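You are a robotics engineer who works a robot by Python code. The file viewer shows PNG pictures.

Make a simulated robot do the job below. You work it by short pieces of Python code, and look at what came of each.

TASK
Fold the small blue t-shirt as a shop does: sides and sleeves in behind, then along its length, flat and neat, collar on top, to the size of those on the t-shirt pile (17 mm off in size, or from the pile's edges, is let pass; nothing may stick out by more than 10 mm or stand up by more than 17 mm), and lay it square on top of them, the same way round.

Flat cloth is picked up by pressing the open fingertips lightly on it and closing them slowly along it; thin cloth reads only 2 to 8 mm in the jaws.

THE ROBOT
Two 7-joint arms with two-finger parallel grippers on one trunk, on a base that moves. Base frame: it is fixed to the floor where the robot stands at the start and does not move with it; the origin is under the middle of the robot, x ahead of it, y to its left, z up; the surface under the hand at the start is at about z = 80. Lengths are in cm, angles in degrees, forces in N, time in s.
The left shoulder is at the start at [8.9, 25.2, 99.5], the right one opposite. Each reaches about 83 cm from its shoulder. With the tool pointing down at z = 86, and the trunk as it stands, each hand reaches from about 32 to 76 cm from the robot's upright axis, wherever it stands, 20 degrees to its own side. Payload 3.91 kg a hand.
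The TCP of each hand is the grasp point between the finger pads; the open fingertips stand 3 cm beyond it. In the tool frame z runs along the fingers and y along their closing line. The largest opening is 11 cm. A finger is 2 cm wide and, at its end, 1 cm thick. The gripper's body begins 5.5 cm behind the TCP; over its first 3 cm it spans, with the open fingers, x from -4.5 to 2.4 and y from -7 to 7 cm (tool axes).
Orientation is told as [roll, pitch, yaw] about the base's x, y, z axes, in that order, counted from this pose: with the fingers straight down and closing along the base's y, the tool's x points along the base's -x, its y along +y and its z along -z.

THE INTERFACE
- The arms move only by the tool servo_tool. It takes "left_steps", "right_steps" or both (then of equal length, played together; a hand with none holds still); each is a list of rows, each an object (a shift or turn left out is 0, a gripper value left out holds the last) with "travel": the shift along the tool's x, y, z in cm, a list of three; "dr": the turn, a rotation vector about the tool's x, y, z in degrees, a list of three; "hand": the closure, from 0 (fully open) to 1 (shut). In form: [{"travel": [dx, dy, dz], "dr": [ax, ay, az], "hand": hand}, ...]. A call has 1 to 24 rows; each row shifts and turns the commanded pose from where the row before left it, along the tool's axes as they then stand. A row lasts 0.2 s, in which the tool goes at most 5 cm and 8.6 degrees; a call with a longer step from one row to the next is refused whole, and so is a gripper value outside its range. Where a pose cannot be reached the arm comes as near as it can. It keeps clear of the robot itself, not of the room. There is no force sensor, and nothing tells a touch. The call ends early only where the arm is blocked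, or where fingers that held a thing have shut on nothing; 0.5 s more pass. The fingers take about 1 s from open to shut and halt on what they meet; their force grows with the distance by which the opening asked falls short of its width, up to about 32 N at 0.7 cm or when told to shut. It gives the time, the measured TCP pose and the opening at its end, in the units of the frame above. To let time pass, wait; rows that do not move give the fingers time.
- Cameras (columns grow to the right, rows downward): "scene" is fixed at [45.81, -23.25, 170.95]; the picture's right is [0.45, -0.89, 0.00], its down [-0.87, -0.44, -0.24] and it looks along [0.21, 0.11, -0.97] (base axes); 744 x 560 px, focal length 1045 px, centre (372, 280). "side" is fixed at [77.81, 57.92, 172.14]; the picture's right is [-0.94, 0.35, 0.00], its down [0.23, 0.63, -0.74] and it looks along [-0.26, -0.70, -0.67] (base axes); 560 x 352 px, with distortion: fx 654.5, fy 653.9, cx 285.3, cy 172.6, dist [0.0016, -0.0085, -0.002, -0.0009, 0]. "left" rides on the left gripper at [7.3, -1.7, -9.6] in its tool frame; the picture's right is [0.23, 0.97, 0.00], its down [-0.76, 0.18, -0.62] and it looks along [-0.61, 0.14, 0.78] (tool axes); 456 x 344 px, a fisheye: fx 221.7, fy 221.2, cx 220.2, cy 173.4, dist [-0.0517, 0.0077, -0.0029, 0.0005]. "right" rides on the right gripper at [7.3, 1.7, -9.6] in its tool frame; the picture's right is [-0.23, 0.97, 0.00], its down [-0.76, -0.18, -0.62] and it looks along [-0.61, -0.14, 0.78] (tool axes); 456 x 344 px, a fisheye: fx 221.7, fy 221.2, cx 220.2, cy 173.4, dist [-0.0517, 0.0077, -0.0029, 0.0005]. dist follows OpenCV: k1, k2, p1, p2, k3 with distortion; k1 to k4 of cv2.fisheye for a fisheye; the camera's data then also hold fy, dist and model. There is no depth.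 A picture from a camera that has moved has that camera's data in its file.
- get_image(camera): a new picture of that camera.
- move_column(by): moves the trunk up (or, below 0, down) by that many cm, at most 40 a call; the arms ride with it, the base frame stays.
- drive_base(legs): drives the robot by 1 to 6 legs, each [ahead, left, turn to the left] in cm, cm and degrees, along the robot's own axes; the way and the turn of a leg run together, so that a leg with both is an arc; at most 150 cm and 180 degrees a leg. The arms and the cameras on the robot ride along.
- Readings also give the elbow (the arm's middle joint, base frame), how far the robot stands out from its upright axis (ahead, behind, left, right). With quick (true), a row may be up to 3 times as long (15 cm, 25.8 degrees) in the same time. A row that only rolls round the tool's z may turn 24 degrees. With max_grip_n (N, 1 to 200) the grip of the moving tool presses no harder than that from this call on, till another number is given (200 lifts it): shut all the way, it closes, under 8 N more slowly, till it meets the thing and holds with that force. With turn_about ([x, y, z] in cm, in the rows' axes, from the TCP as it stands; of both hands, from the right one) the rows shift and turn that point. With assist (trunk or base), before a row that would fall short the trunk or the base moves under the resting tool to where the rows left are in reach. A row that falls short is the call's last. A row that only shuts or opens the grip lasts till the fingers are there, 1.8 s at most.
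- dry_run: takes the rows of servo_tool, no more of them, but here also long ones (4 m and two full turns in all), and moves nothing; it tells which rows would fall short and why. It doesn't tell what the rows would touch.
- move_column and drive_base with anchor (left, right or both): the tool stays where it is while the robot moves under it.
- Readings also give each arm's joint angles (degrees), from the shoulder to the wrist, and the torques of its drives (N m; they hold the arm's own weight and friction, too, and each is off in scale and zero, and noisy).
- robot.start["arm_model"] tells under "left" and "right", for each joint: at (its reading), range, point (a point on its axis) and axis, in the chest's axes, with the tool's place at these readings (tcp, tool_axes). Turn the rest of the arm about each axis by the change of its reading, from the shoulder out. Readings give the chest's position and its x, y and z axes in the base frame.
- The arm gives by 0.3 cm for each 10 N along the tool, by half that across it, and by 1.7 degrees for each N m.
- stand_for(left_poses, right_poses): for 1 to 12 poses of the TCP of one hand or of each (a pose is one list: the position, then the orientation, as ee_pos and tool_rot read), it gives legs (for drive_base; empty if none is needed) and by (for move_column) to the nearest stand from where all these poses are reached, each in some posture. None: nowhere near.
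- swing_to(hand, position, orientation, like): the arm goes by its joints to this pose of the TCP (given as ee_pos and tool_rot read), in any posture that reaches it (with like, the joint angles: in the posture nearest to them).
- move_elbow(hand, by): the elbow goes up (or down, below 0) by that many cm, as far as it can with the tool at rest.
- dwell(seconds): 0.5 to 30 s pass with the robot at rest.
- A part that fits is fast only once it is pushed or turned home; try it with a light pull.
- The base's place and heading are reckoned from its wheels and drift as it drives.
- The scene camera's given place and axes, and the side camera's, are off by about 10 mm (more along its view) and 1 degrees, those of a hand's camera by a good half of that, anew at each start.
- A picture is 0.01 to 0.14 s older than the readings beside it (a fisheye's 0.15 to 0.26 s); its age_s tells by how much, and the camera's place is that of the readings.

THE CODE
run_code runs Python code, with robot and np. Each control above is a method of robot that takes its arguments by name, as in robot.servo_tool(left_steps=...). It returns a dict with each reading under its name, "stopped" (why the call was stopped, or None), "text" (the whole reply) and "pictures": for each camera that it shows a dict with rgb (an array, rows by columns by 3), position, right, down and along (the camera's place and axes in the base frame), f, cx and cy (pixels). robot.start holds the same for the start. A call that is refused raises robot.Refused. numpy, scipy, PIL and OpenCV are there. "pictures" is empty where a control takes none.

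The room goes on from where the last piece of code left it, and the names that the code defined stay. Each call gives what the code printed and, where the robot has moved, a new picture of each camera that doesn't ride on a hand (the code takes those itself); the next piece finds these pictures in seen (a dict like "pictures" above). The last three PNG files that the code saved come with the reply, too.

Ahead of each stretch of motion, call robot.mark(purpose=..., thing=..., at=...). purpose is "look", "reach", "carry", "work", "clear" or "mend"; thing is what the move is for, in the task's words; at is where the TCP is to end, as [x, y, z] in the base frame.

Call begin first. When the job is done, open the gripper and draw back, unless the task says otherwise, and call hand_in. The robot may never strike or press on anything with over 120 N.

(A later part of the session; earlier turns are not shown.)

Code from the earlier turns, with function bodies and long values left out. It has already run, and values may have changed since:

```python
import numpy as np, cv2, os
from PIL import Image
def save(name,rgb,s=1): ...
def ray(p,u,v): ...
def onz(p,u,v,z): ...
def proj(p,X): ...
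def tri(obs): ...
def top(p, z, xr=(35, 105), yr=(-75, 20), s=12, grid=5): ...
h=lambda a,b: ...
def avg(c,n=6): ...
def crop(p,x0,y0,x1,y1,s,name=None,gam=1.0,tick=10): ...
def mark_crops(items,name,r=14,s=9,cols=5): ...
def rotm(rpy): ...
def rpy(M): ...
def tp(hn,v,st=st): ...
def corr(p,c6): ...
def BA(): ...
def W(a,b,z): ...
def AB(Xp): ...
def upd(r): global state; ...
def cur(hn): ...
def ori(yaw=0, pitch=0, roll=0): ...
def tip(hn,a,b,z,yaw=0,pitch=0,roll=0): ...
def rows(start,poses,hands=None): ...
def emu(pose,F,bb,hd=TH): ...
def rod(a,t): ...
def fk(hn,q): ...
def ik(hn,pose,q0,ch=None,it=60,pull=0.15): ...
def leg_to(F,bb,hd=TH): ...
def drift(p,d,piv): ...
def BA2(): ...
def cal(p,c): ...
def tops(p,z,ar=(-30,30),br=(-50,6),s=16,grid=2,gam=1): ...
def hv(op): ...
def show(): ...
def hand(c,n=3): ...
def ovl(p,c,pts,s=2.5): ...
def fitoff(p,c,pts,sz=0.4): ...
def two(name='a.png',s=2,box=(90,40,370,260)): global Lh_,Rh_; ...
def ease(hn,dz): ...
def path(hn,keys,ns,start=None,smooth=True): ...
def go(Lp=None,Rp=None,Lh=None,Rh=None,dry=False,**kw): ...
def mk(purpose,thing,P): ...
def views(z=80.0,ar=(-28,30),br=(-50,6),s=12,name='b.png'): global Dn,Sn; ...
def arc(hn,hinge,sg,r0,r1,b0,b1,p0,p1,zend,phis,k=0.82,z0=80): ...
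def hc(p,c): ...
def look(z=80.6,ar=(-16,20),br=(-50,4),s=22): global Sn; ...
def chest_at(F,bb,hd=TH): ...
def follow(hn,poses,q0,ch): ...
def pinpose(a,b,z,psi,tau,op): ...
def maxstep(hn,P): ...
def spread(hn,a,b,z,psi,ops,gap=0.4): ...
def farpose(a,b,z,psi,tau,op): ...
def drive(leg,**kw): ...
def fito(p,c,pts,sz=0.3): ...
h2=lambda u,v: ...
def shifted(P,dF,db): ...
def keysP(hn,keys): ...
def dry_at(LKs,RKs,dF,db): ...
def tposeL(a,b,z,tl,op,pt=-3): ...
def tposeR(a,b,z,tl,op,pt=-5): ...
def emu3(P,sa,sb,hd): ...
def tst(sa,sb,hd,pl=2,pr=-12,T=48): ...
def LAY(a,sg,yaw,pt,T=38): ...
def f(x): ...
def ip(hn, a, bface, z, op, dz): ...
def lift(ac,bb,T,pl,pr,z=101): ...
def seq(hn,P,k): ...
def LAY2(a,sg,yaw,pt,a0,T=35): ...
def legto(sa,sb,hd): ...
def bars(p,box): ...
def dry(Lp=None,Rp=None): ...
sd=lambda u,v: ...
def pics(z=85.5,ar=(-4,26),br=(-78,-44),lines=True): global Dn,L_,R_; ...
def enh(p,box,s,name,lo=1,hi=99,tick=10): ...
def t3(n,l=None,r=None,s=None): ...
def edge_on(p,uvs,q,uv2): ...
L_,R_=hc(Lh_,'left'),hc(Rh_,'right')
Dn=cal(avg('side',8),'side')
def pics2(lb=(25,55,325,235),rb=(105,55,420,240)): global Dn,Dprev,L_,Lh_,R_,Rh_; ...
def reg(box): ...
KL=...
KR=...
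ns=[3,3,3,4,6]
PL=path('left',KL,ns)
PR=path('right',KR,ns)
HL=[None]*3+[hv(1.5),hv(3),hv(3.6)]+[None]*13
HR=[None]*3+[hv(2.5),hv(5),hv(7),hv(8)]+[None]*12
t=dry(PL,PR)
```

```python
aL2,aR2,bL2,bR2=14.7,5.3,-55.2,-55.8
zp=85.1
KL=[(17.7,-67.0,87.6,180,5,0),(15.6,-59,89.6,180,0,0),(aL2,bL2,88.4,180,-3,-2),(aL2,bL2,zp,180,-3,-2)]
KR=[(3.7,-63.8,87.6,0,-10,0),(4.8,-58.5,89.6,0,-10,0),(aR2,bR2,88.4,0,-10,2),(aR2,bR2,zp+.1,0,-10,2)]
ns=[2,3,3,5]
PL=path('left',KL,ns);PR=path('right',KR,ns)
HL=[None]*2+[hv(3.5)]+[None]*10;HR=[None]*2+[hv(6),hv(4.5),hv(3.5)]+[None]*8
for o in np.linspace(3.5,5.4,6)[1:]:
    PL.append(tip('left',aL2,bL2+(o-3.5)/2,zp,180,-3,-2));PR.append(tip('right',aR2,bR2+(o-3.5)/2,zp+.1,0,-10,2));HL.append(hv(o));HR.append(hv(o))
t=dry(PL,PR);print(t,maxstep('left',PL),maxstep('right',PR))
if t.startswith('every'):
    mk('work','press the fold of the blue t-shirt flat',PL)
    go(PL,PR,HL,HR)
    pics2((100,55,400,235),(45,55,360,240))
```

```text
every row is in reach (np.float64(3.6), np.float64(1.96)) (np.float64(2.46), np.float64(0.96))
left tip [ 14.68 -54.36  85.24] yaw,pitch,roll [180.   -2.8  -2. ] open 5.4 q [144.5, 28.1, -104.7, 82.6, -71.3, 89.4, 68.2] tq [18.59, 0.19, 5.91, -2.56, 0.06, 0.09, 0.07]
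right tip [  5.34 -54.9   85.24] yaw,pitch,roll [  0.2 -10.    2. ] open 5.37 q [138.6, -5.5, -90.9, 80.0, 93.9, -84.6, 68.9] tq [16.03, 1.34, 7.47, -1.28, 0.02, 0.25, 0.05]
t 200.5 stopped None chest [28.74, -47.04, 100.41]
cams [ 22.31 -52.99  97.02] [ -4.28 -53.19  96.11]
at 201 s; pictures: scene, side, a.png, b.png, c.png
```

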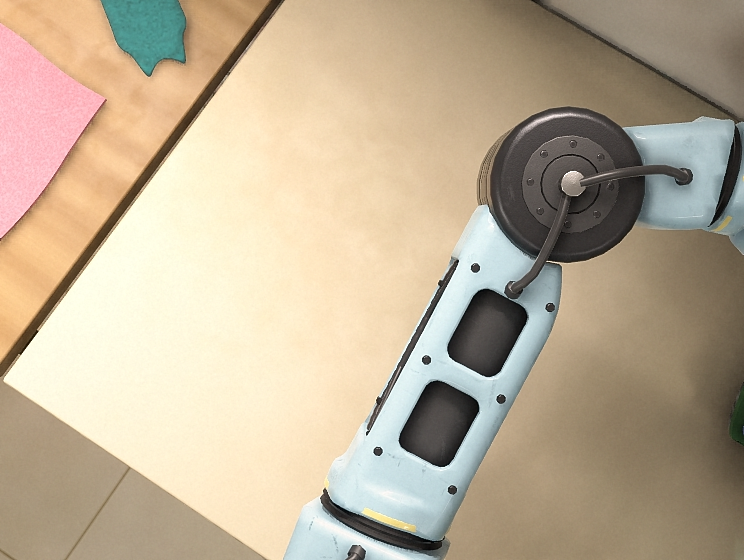

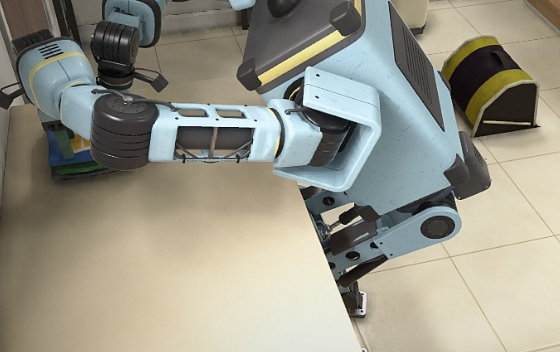

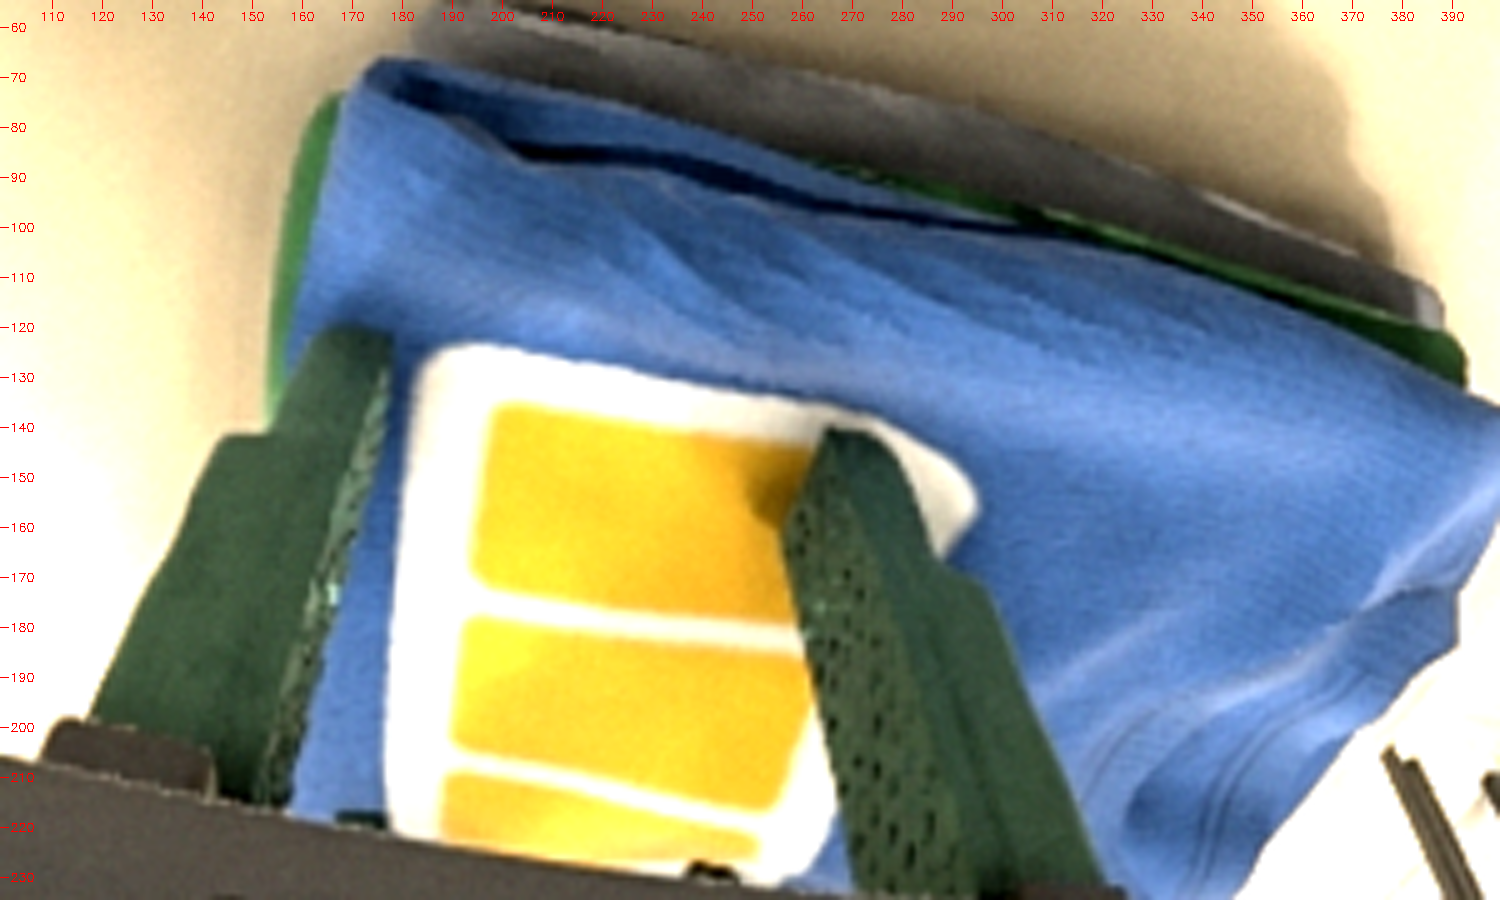

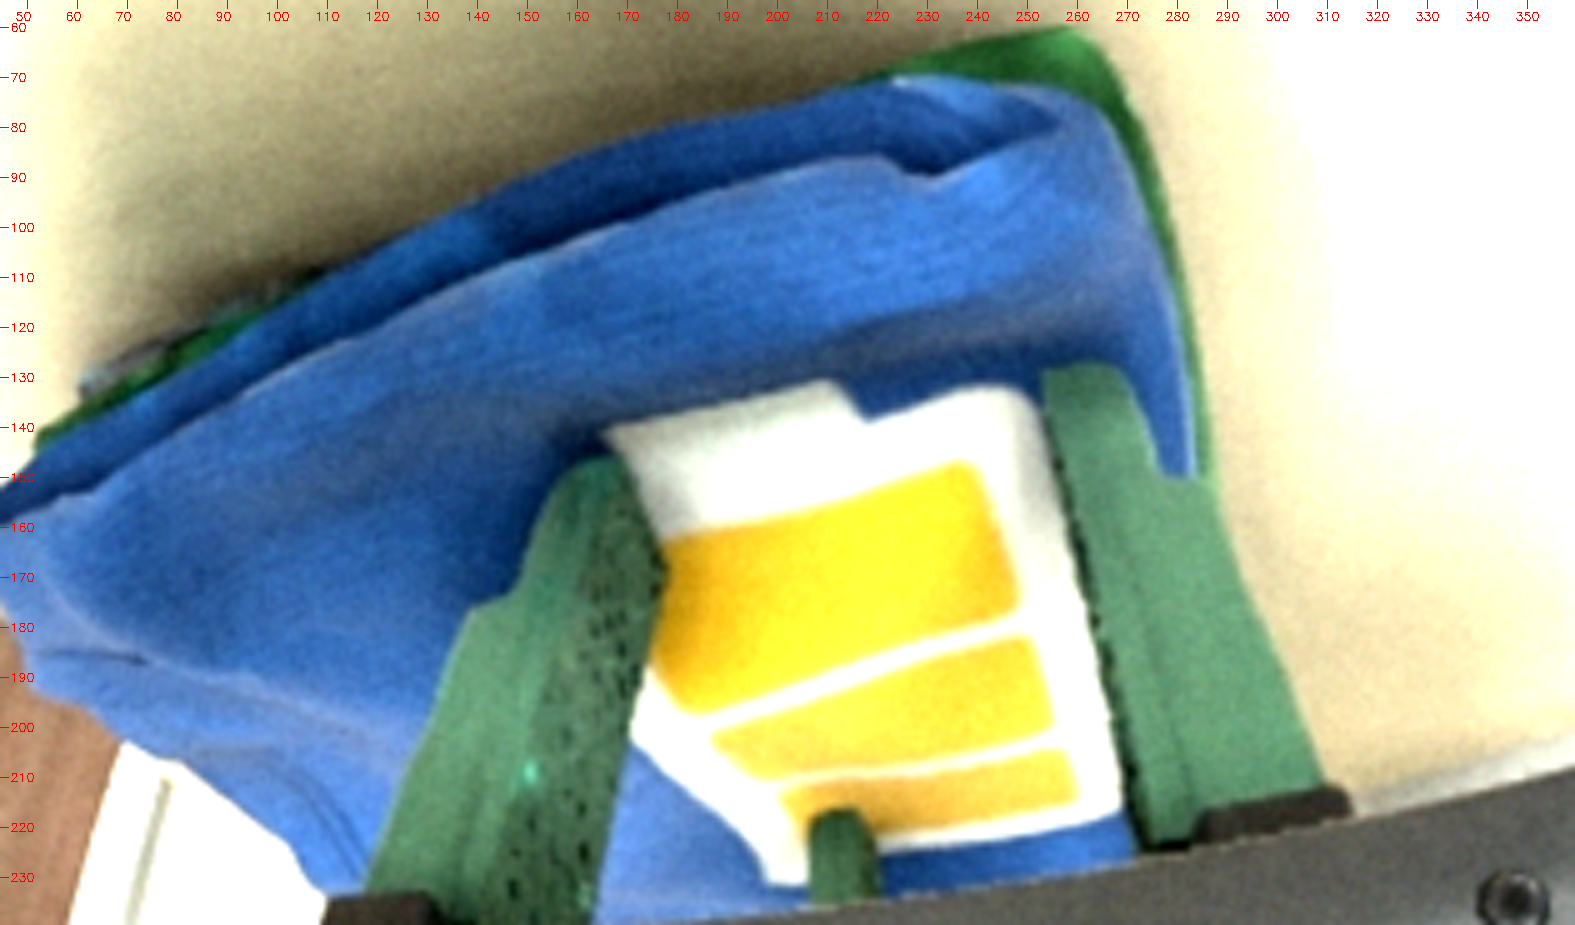

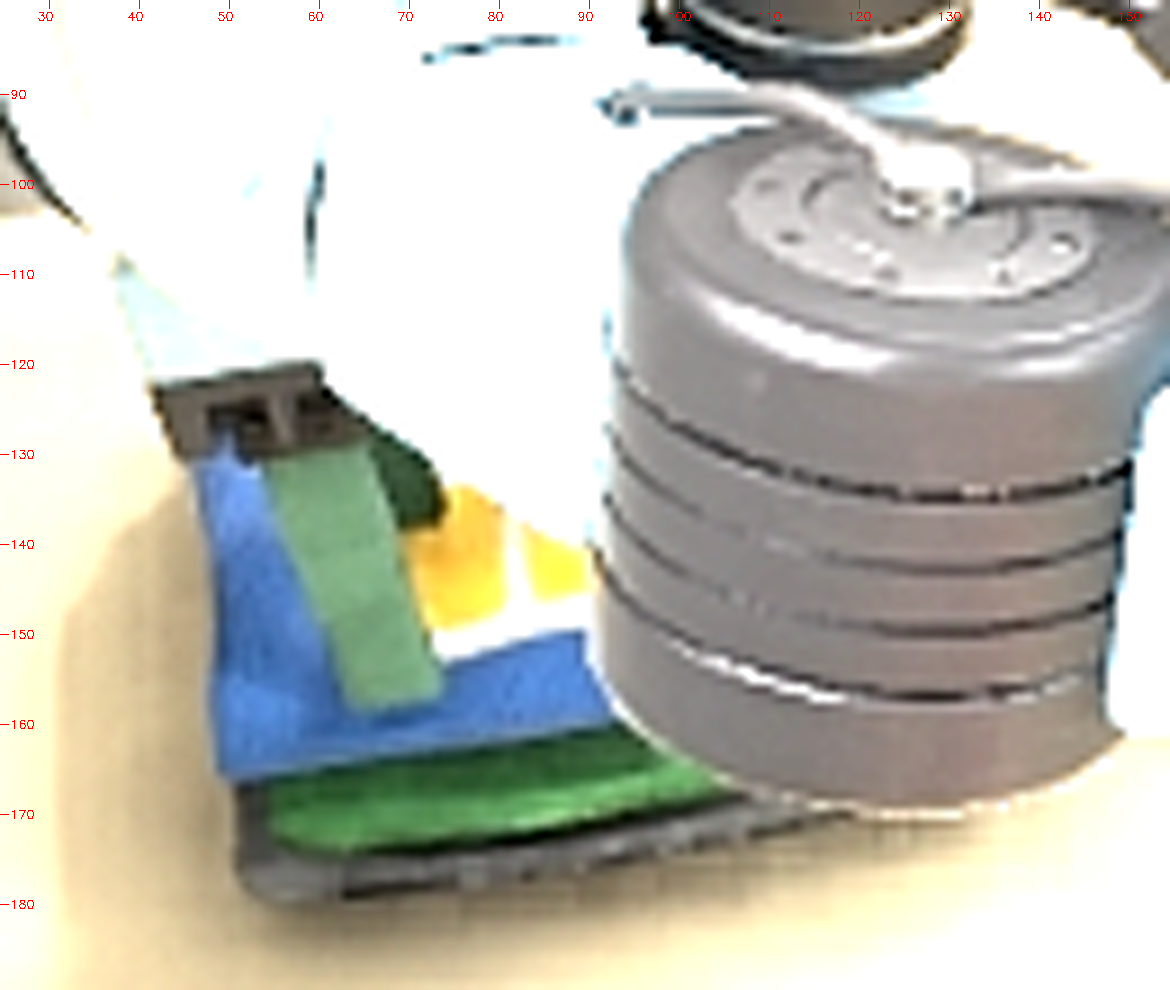

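```python
bL3,bR3=bL2+0.95,bR2+0.95
KL=[(aL2,bL3,84.75,180,-3,6)];KR=[(aR2,bR3,84.8,0,-10,-6)]
PL=path('left',KL,[4]);PR=path('right',KR,[4]);PL+=[PL[-1]]*3;PR+=[PR[-1]]*3
mk('work','press the fold of the blue t-shirt flat',PL)
go(PL,PR)
pics2((100,45,400,235),(45,45,360,240))
```

```text
left tip [ 14.7  -54.22  84.97] yaw,pitch,roll [180.   -2.8   5.8] open 5.44 q [142.4, 33.4, -102.2, 86.4, -71.4, 83.7, 67.5] tq [16.48, -1.64, 5.37, -2.21, 0.2, -0.3, 0.08]
right tip [  5.31 -54.83  85.13] yaw,pitch,roll [  0.  -10.3  -5.5] open 5.37 q [136.5, -10.3, -89.4, 75.7, 88.8, -92.9, 69.7] tq [13.2, 1.09, 5.22, 0.05, 0.38, -0.03, 0.01]
t 202.4 stopped None chest [28.63, -46.99, 100.71]
cams [ 22.34 -51.21  96.48] [ -4.3  -51.49  95.62]
at 202 s; pictures: scene, side, a.png, b.png, c.png
```

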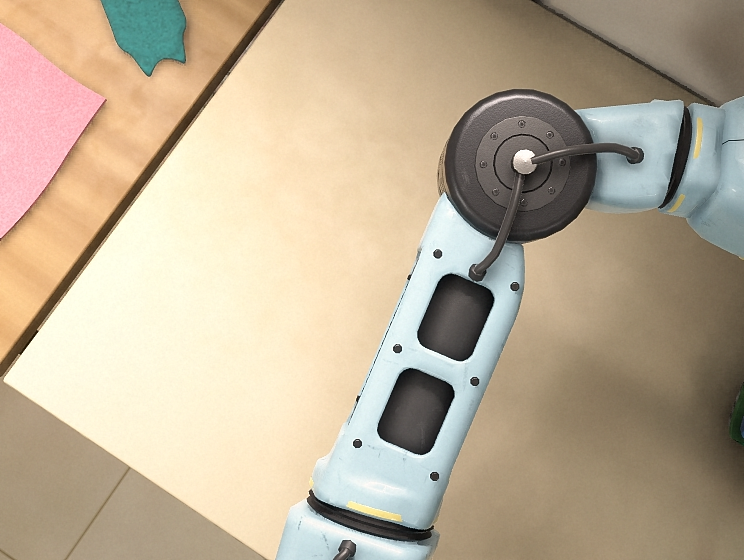

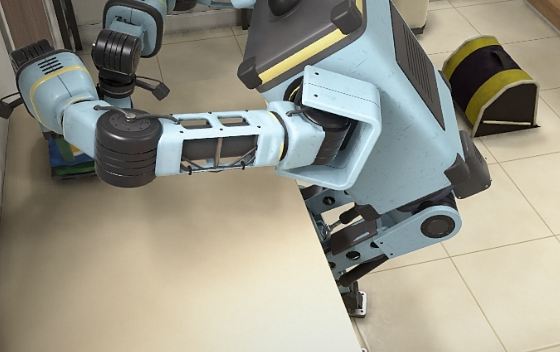

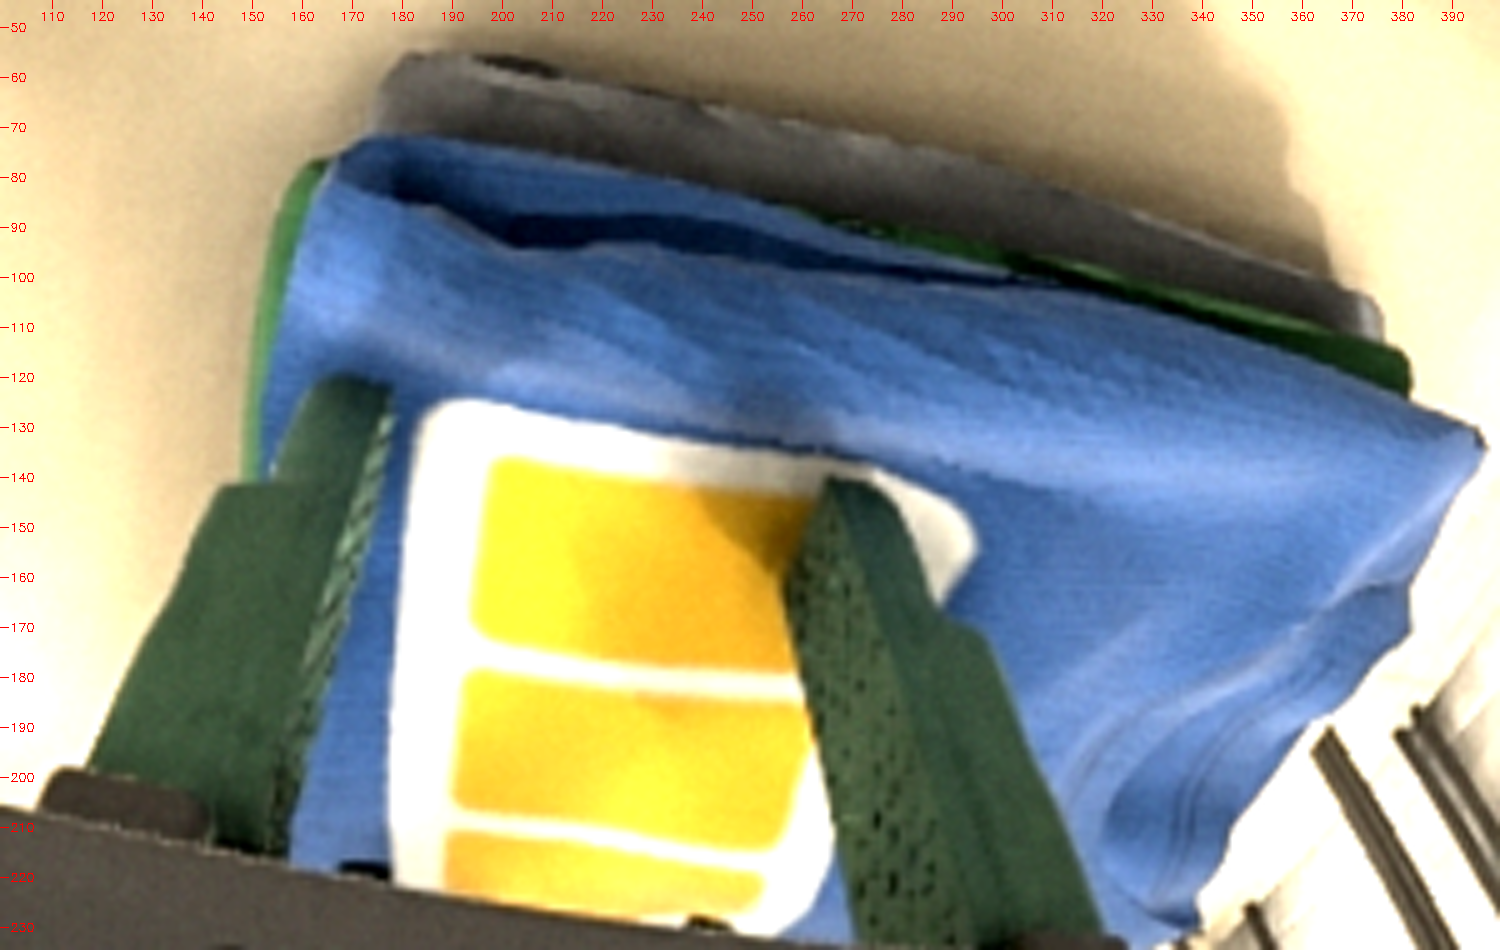

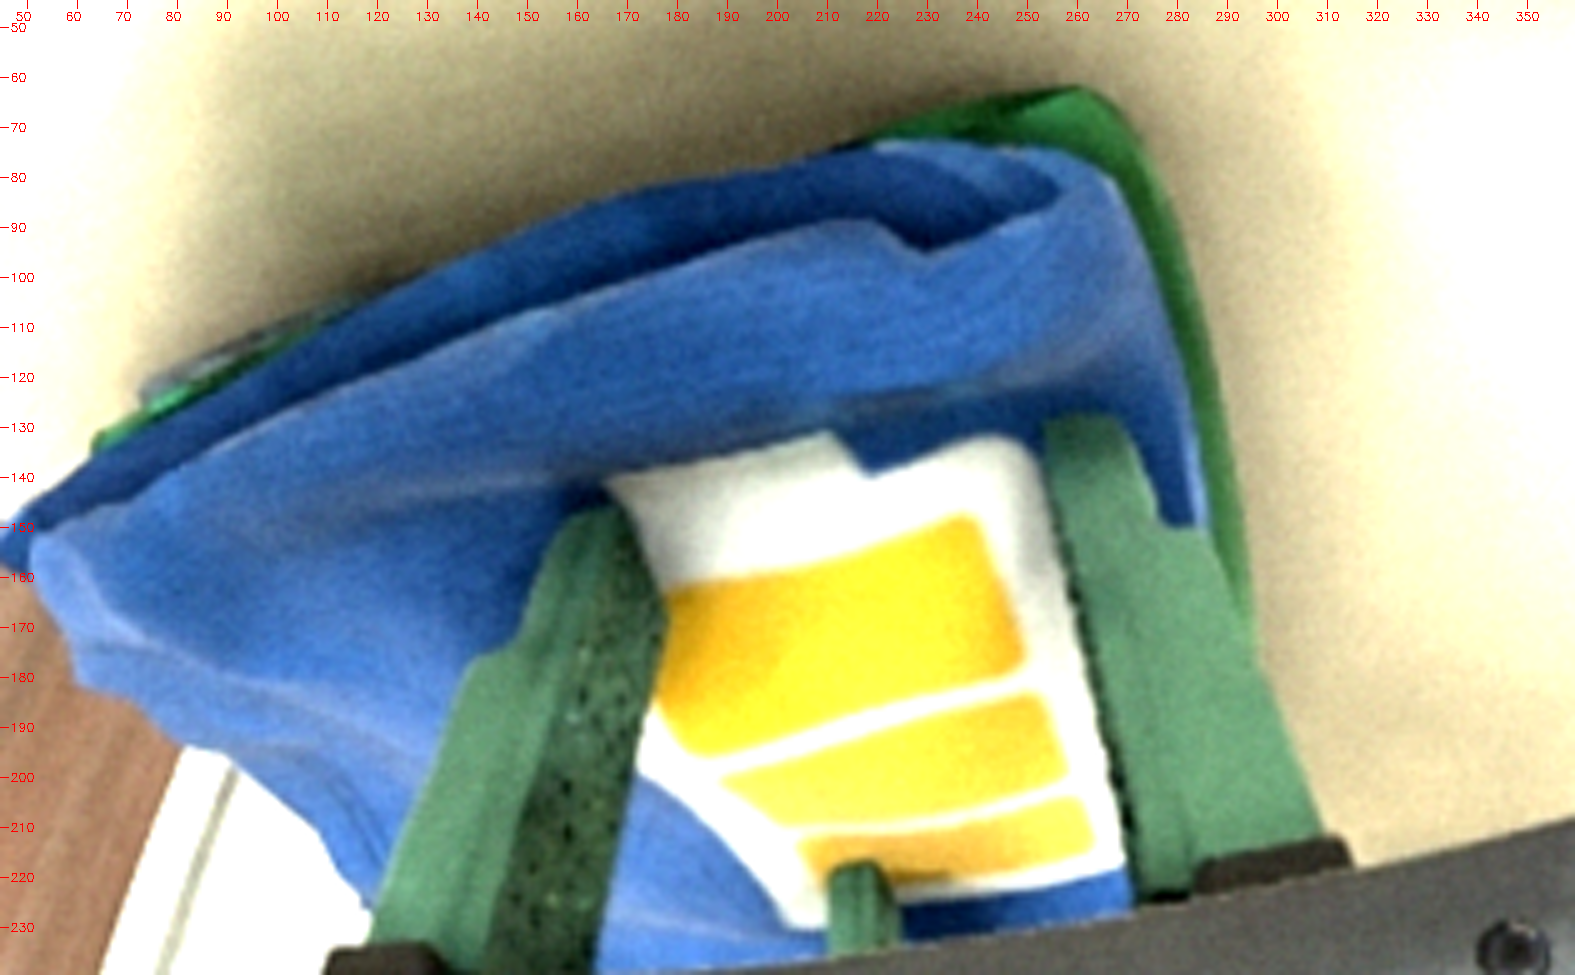

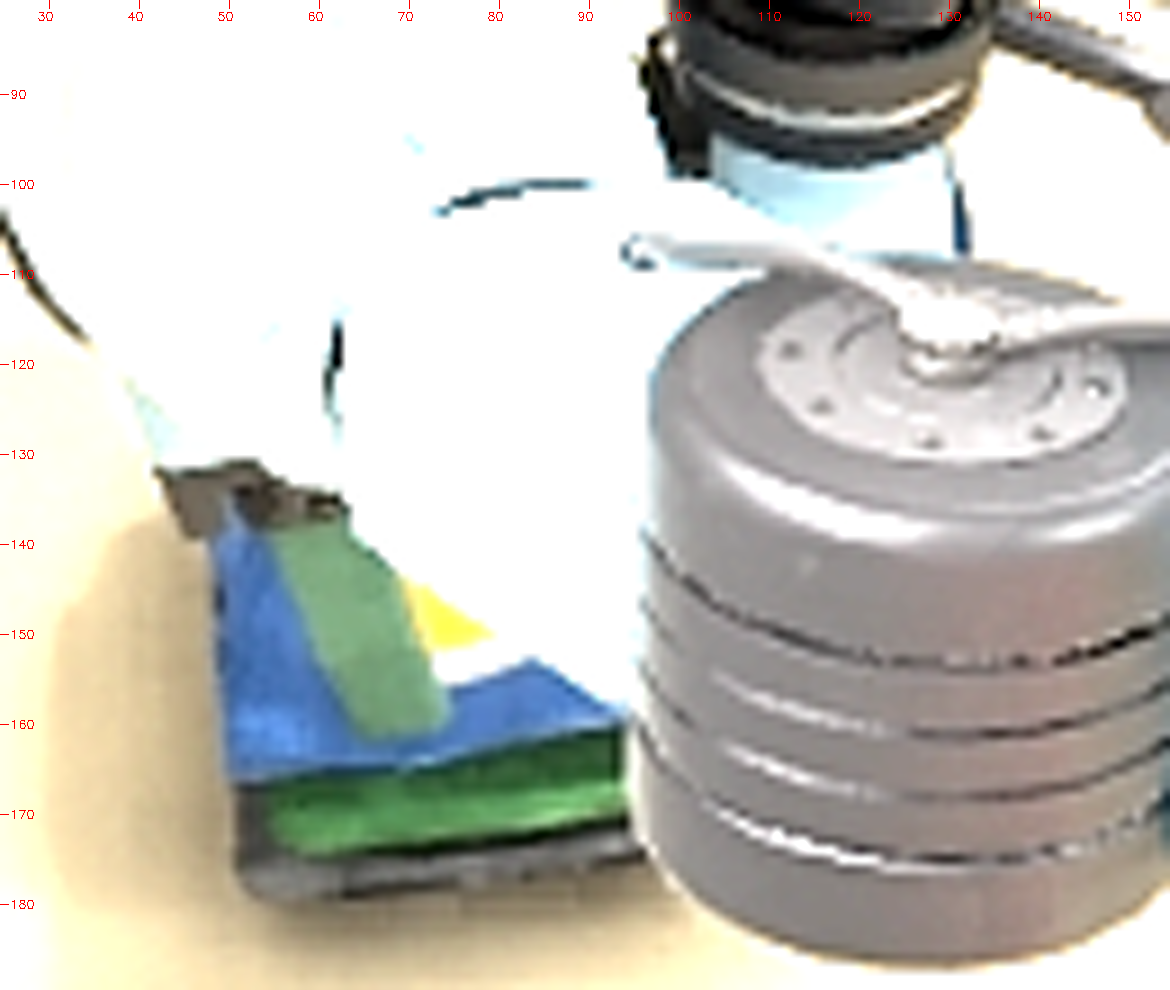

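```python
KL=[(aL2,bL3,88,180,-2,3),(16.0,-59.5,93,180,2,-8)];KR=[(aR2,bR3,88,0,-10,-3),(4.2,-60,93,0,-10,8)]
PL=path('left',KL,[3,4]);PR=path('right',KR,[3,4])
mk('clear','blue t-shirt',PL)
go(PL,PR)
pics2((85,25,365,225),(70,15,370,215))
```

```text
left tip [ 15.98 -59.47  93.05] yaw,pitch,roll [180.    1.9  -7.9] open 5.44 q [149.3, 14.0, -102.8, 66.0, -71.6, 99.7, 66.2] tq [19.91, 0.42, 5.46, -2.89, -0.06, 0.0, 0.08]
right tip [  4.19 -60.01  92.94] yaw,pitch,roll [  0.  -10.2   7.8] open 5.37 q [137.0, 5.3, -77.6, 87.1, 94.2, -92.6, 66.2] tq [16.38, 2.32, 8.28, -0.72, -0.14, 0.25, 0.09]
t 204.3 stopped None chest [28.7, -46.98, 100.68]
cams [ 22.63 -59.33 105.53] [ -5.45 -59.51 103.87]
at 204 s; pictures: scene, side, a.png, b.png, c.png
```

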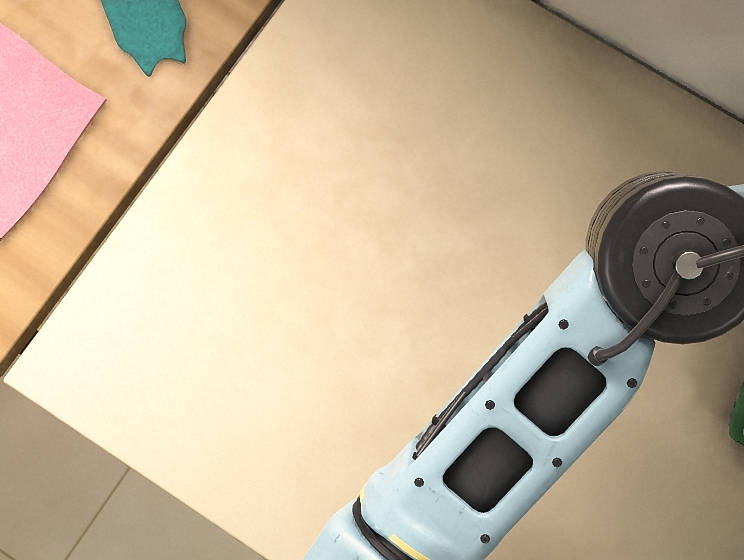

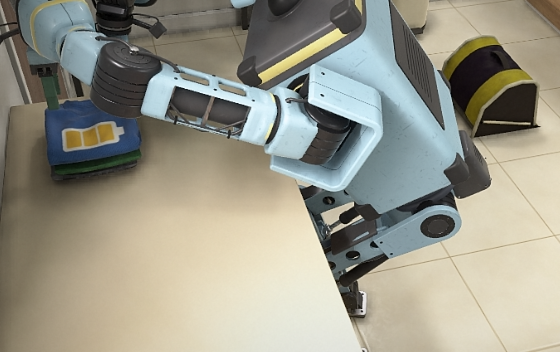

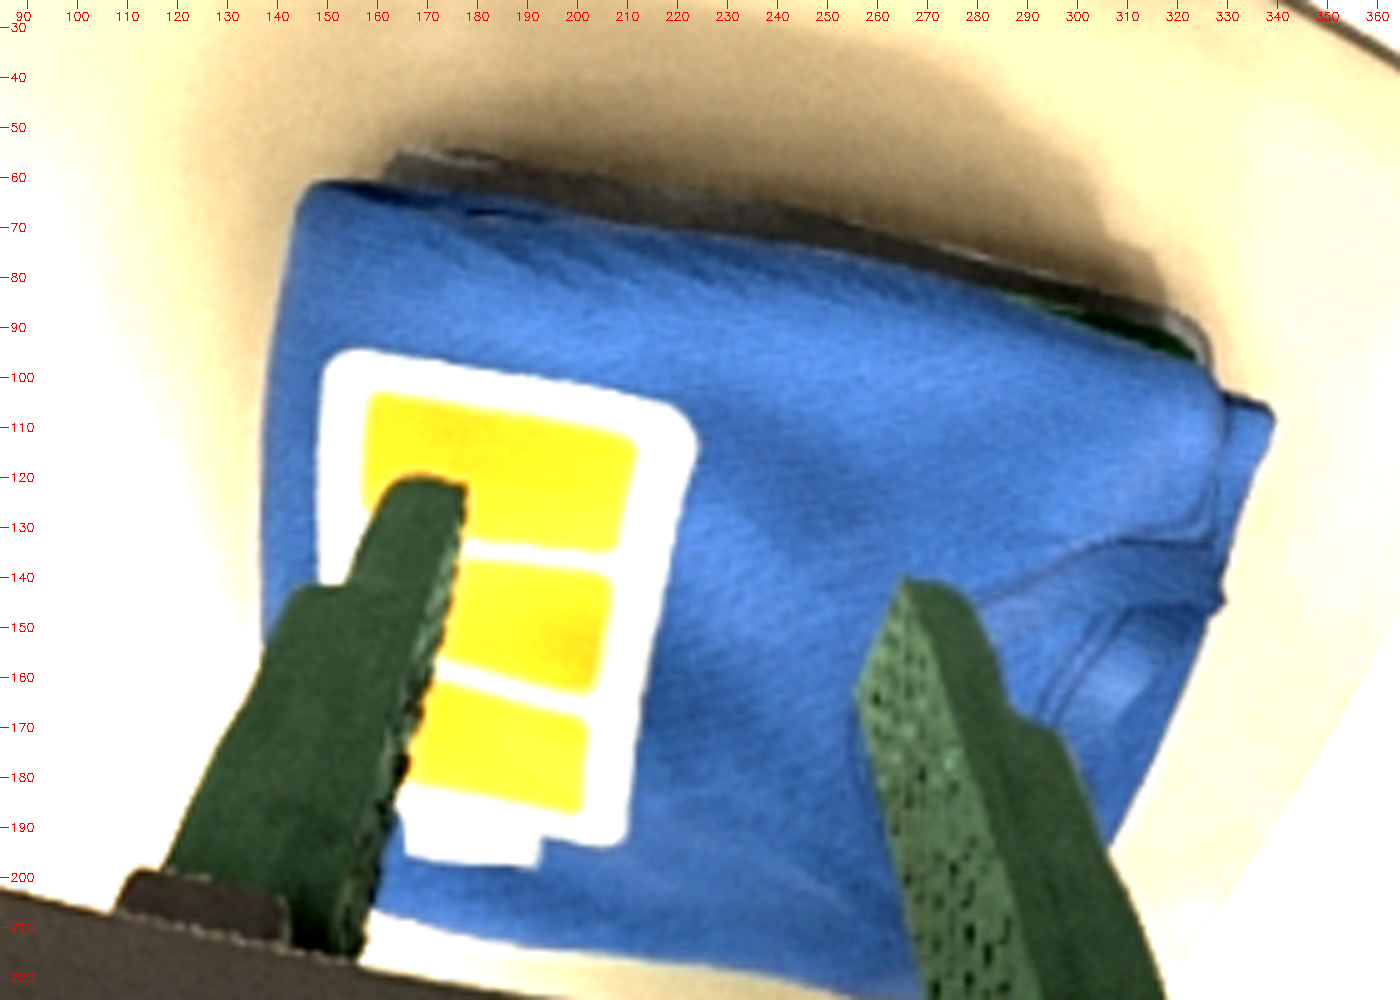

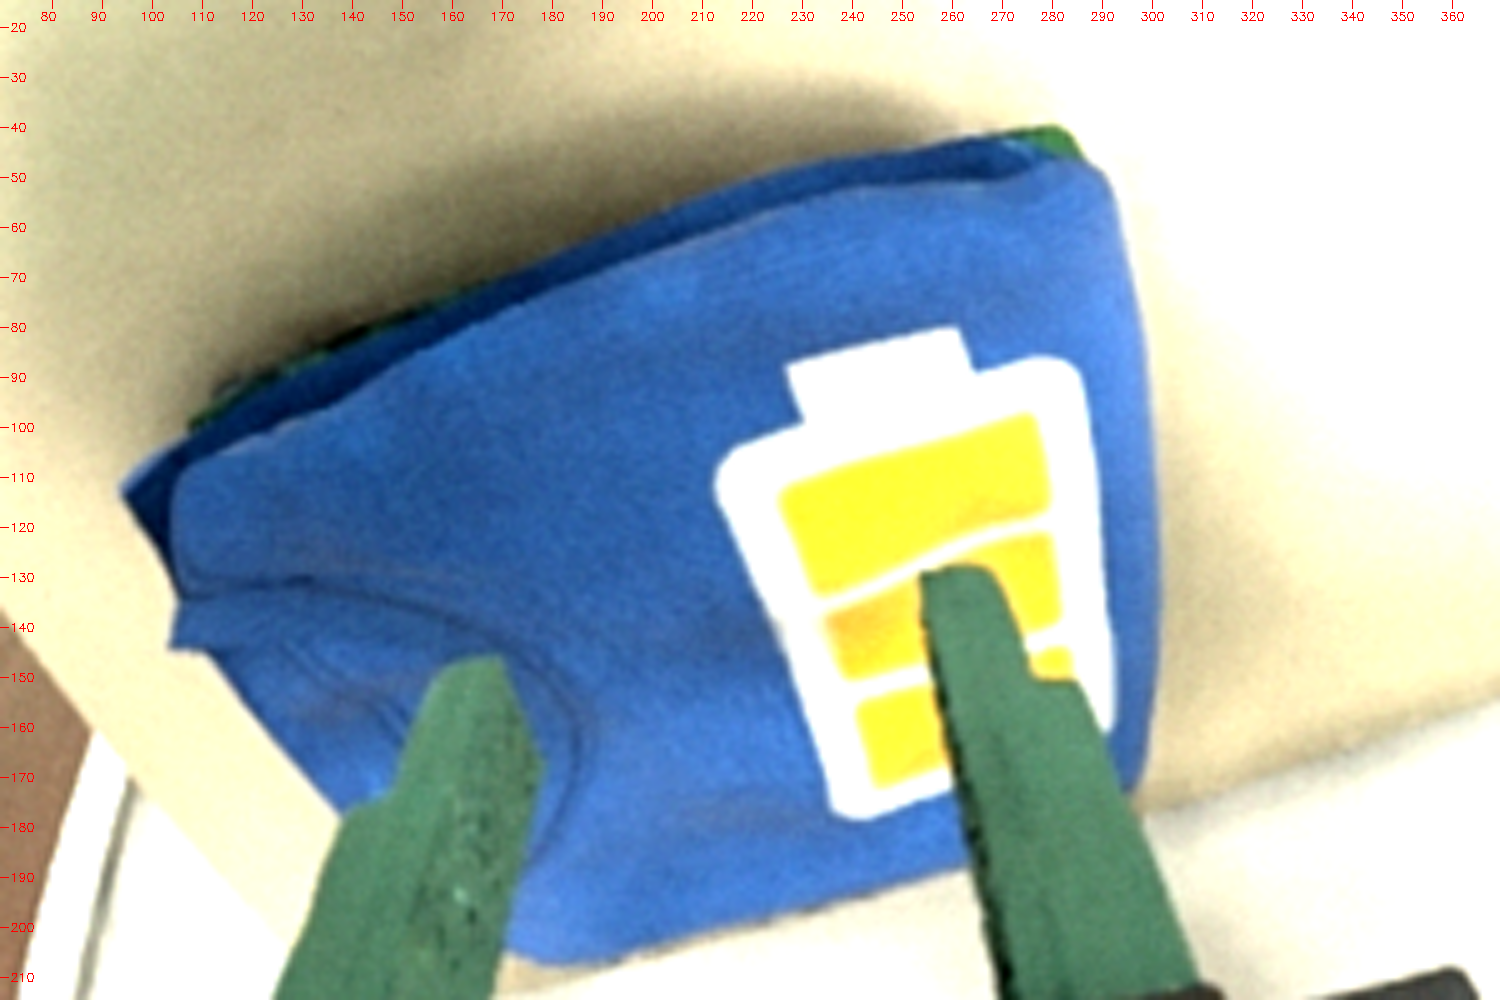

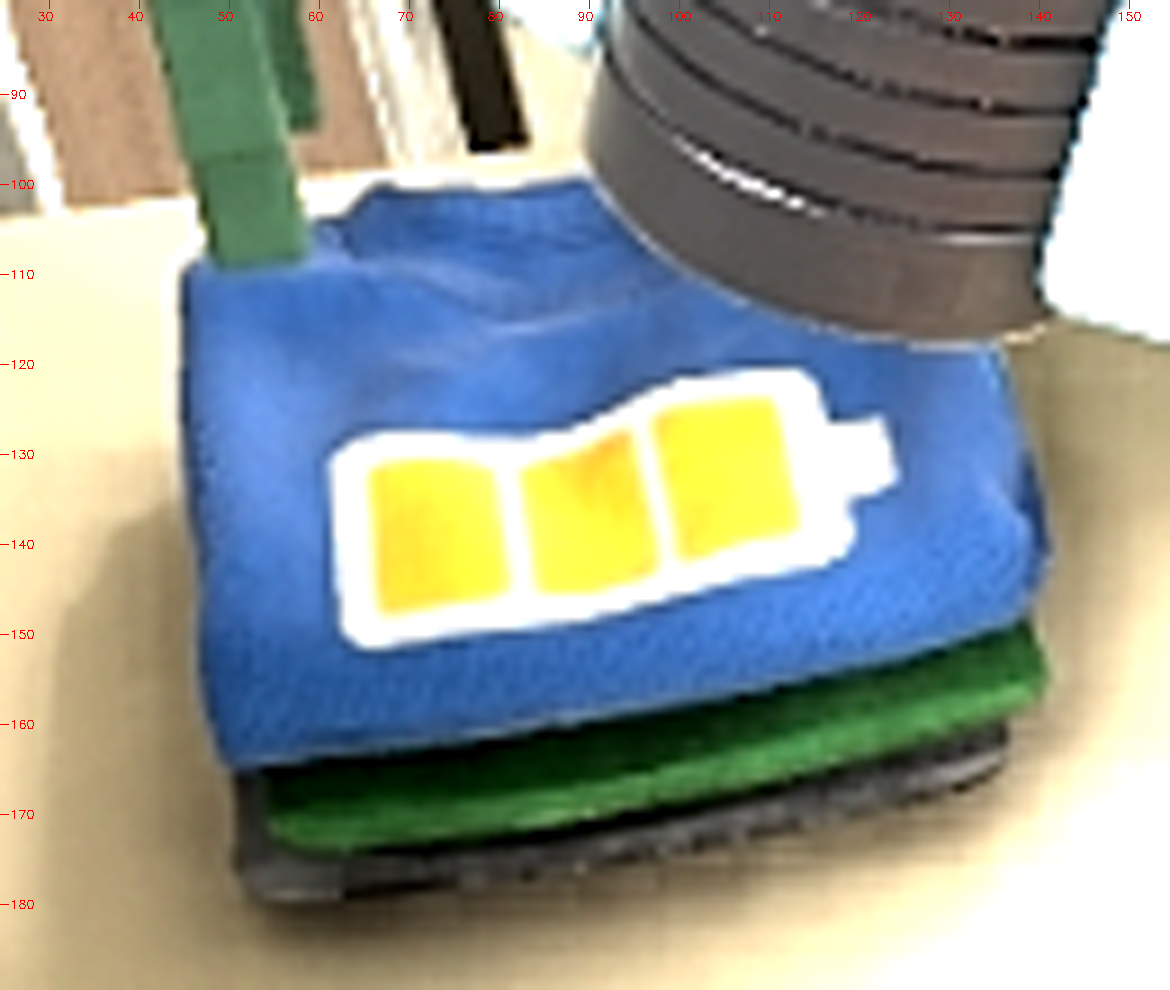

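```python
t3('far bar c/f',(212,112),(245,172),(65.5,131));t3('far bar c/n',(208,135),(240.5,155),(79.5,131));t3('far bar f/f',(158.5,103),None,(67,148));t3('far bar f/n',None,(284,144),(81.5,145.5))
t3('mid bar c/f',(207,139.5),(238.5,150.5),(82.5,132));t3('mid bar c/n',(203,163),(234,138),(94.5,127.5));t3('mid bar f/f',None,(282,139),(84.5,145.5));t3('mid bar f/n',None,(280,121),(97.5,143))
t3('near bar f/f',None,(279.5,116),(100.5,142));t3('near bar f/n',None,(276,97),(113.5,138));t3('near bar c/n',(200.5,187),(225,112),(110.5,123.5));t3('near bar c/f',(202,168),(233,134),(97,125.5));t3('knob f/n',(166,195.5),(261,80),(124.5,132.5));t3('knob c/n',(192,198),(226.5,88),(122.5,126))
t3('far shoulder',(325,100),(175,206),(45.5,109));t3('far collar tip',(329.5,145),None,(66,100.5));t3('neck low',(256,172),(186,160),(86,118))
t3('near loop',None,(290,50),(139.5,143));t3('far loop',(146,62),None,(48.5,162))
for z in(84.5,85,85.5,86):
    print(z,'near sh',AB(onz(R_,106,109,z)),'near tip',AB(onz(R_,103.5,144,z)),'near hem c',AB(onz(R_,94,112,z)),'far hem c',AB(onz(L_,339,107,z)),'fold L',AB(onz(L_,137,130,z)),'fold R',AB(onz(R_,301.5,125,z)))
Image.fromarray(np.hstack([tops(L_,85.2,(-4,26),(-78,-44),24,gam=.7),tops(R_,85.2,(-4,26),(-78,-44),24,gam=.7)])).save('a.png')
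```

```text
far bar c/f [ 15.15 -57.81  86.22] [0.25, 0.39, 0.24] ('| LR', array([ 15.19, -57.72,  85.92]))
far bar c/n [ 12.49 -57.92  85.73] [0.26, 0.34, 0.16] ('| LR', array([ 12.52, -57.86,  85.54]))
far bar f/f [ 14.94 -52.69  86.15] [0.03, 0.03] 
far bar f/n [ 12.01 -52.47  86.27] [0.14, 0.14] 
mid bar c/f [ 11.92 -57.94  85.45] [0.21, 0.25, 0.07] ('| LR', array([ 11.9 , -57.92,  85.37]))
mid bar c/n [  9.4  -58.17  86.04] [0.19, 0.2, 0.02] ('| LR', array([  9.39, -58.17,  86.02]))
mid bar f/f [ 11.45 -52.62  86.02] [0.17, 0.17] 
mid bar f/n [  8.87 -52.8   86.  ] [0.19, 0.19] 
near bar f/f [  8.22 -52.87  86.06] [0.24, 0.24] 
near bar f/n [  5.6  -53.23  86.34] [0.2, 0.2] 
near bar c/n [  6.06 -58.55  86.07] [0.21, 0.28, 0.12] ('| LR', array([  6.01, -58.52,  85.95]))
near bar c/f [  8.8  -58.24  86.25] [0.18, 0.27, 0.14] ('| LR', array([  8.77, -58.19,  86.09]))
knob f/n [  3.4  -54.68  86.26] [0.18, 0.22, 0.11] ('| LR', array([  3.31, -54.66,  86.19]))
knob c/n [  3.71 -57.84  85.65] [0.21, 0.21, 0.08] ('| LR', array([  3.65, -57.84,  85.65]))
far shoulder [ 19.64 -68.2   85.11] [0.21, 0.09, 0.23] ('| LR', array([ 19.78, -68.22,  84.87]))
far collar tip [ 15.33 -70.96  84.85] [0.07, 0.07] 
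neck low [ 10.73 -63.6   85.69] [0.81, 0.16, 0.83] ('| LR', array([ 10.37, -63.74,  86.37]))
near loop [  0.87 -51.22  85.79] [0.03, 0.03] 
far loop [ 18.67 -50.34  85.24] [0.05, 0.05] 
84.5 near sh [  2.24 -69.55  84.5 ] near tip [  6.1 -72.1  84.5] near hem c [  1.97 -70.97  84.5 ] far hem c [ 19.68 -70.13  84.5 ] fold L [ 10.39 -49.87  84.5 ] fold R [ 11.15 -49.36  84.5 ]
85 near sh [  2.04 -69.29  85.  ] near tip [  5.8  -71.78  85.  ] near hem c [  1.78 -70.67  85.  ] far hem c [ 19.75 -69.88  85.  ] fold L [ 10.69 -50.09  85.  ] fold R [ 10.72 -49.62  85.  ]
85.5 near sh [  1.84 -69.03  85.5 ] near tip [  5.5  -71.45  85.5 ] near hem c [  1.59 -70.38  85.5 ] far hem c [ 19.82 -69.62  85.5 ] fold L [ 10.98 -50.32  85.5 ] fold R [ 10.3  -49.89  85.5 ]
86 near sh [  1.64 -68.77  86.  ] near tip [  5.2  -71.13  86.  ] near hem c [  1.4  -70.08  86.  ] far hem c [ 19.89 -69.36  86.  ] fold L [ 11.27 -50.54  86.  ] fold R [  9.87 -50.15  86.  ]
at 204 s; pictures: a.png
```

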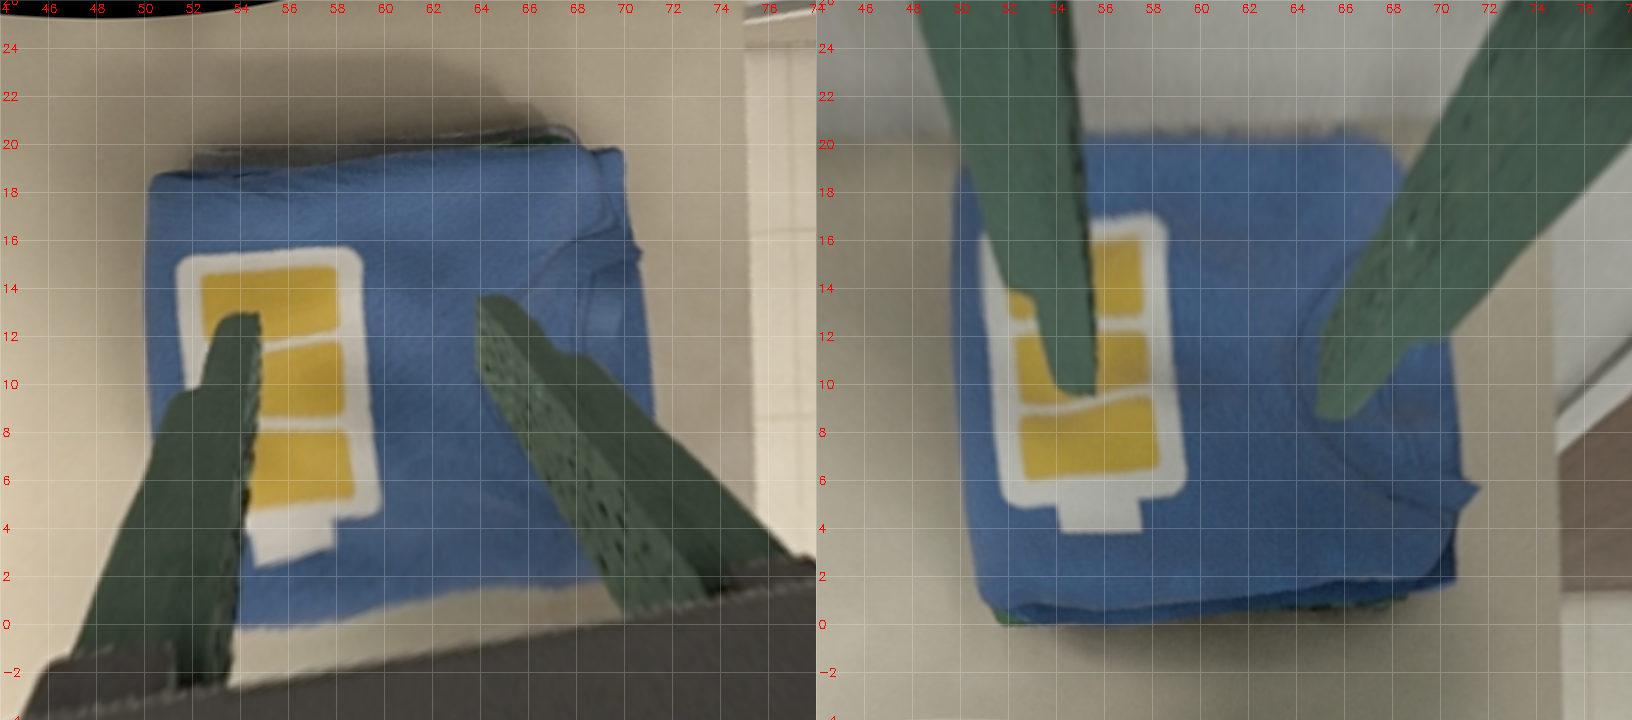

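```python
def strip(hn,a,b,zp,zs,op,dz=0):
    d=op+1.0;tl=np.degrees(np.arcsin((zs-zp)/d));hl=d/2*np.cos(np.radians(tl));c,s_=np.cos(np.radians(3)),np.sin(np.radians(3))
    k=(a+hl*s_,b-hl*c,(zp+zs)/2+dz)
    return k+((183,3,tl) if hn=='left' else (3,-7,-tl))
cL=('left',17.2,-51.3,84.55,85.15);cR=('right',2.8,-52.2,84.6,85.2)
KL=[strip(*cL,2.2,dz=3.6),strip(*cL,2.2)];KR=[strip(*cR,2.2,dz=3.6),strip(*cR,2.2)]
PL=path('left',KL,[4,4]);PR=path('right',KR,[4,4]);H=[hv(4),hv(3),hv(2.2)]+[None]*5
for o in np.linspace(2.2,11,11)[1:]:
    PL.append(tip('left',*strip(*cL,o)));PR.append(tip('right',*strip(*cR,o)));H.append(hv(o))
PL.append(PL[-1]);PR.append(PR[-1]);H.append(None)
t=dry(PL,PR);print(t,maxstep('left',PL),maxstep('right',PR),len(PL))
if t.startswith('every'):
    mk('work','smooth the blue t-shirt flat',PL)
    go(PL,PR,H,H)
    kl,kr=strip(*cL,11),strip(*cR,11)
    KL=[kl[:2]+(88,)+kl[3:],(16.3,-60,95,181,2,-8)];KR=[kr[:2]+(88,)+kr[3:],(3.5,-60.5,95,1,-9,8)]
    PL=path('left',KL,[3,4]);PR=path('right',KR,[3,4])
    mk('clear','blue t-shirt',PL)
    go(PL,PR)
    pics2((95,20,355,215),(80,10,350,205))
```

```text
right hand would fall short: row 3, 4 (row 3: the arm would meet the robot's body; short by 1.4 cm and 3.0 degrees; another posture of the arm reaches the last pose; with assist the robot looks for a place from which the rows are in reach) (np.float64(3.07), np.float64(6.96)) (np.float64(2.92), np.float64(6.9)) 19
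at 204 s; pictures: scene, side
```

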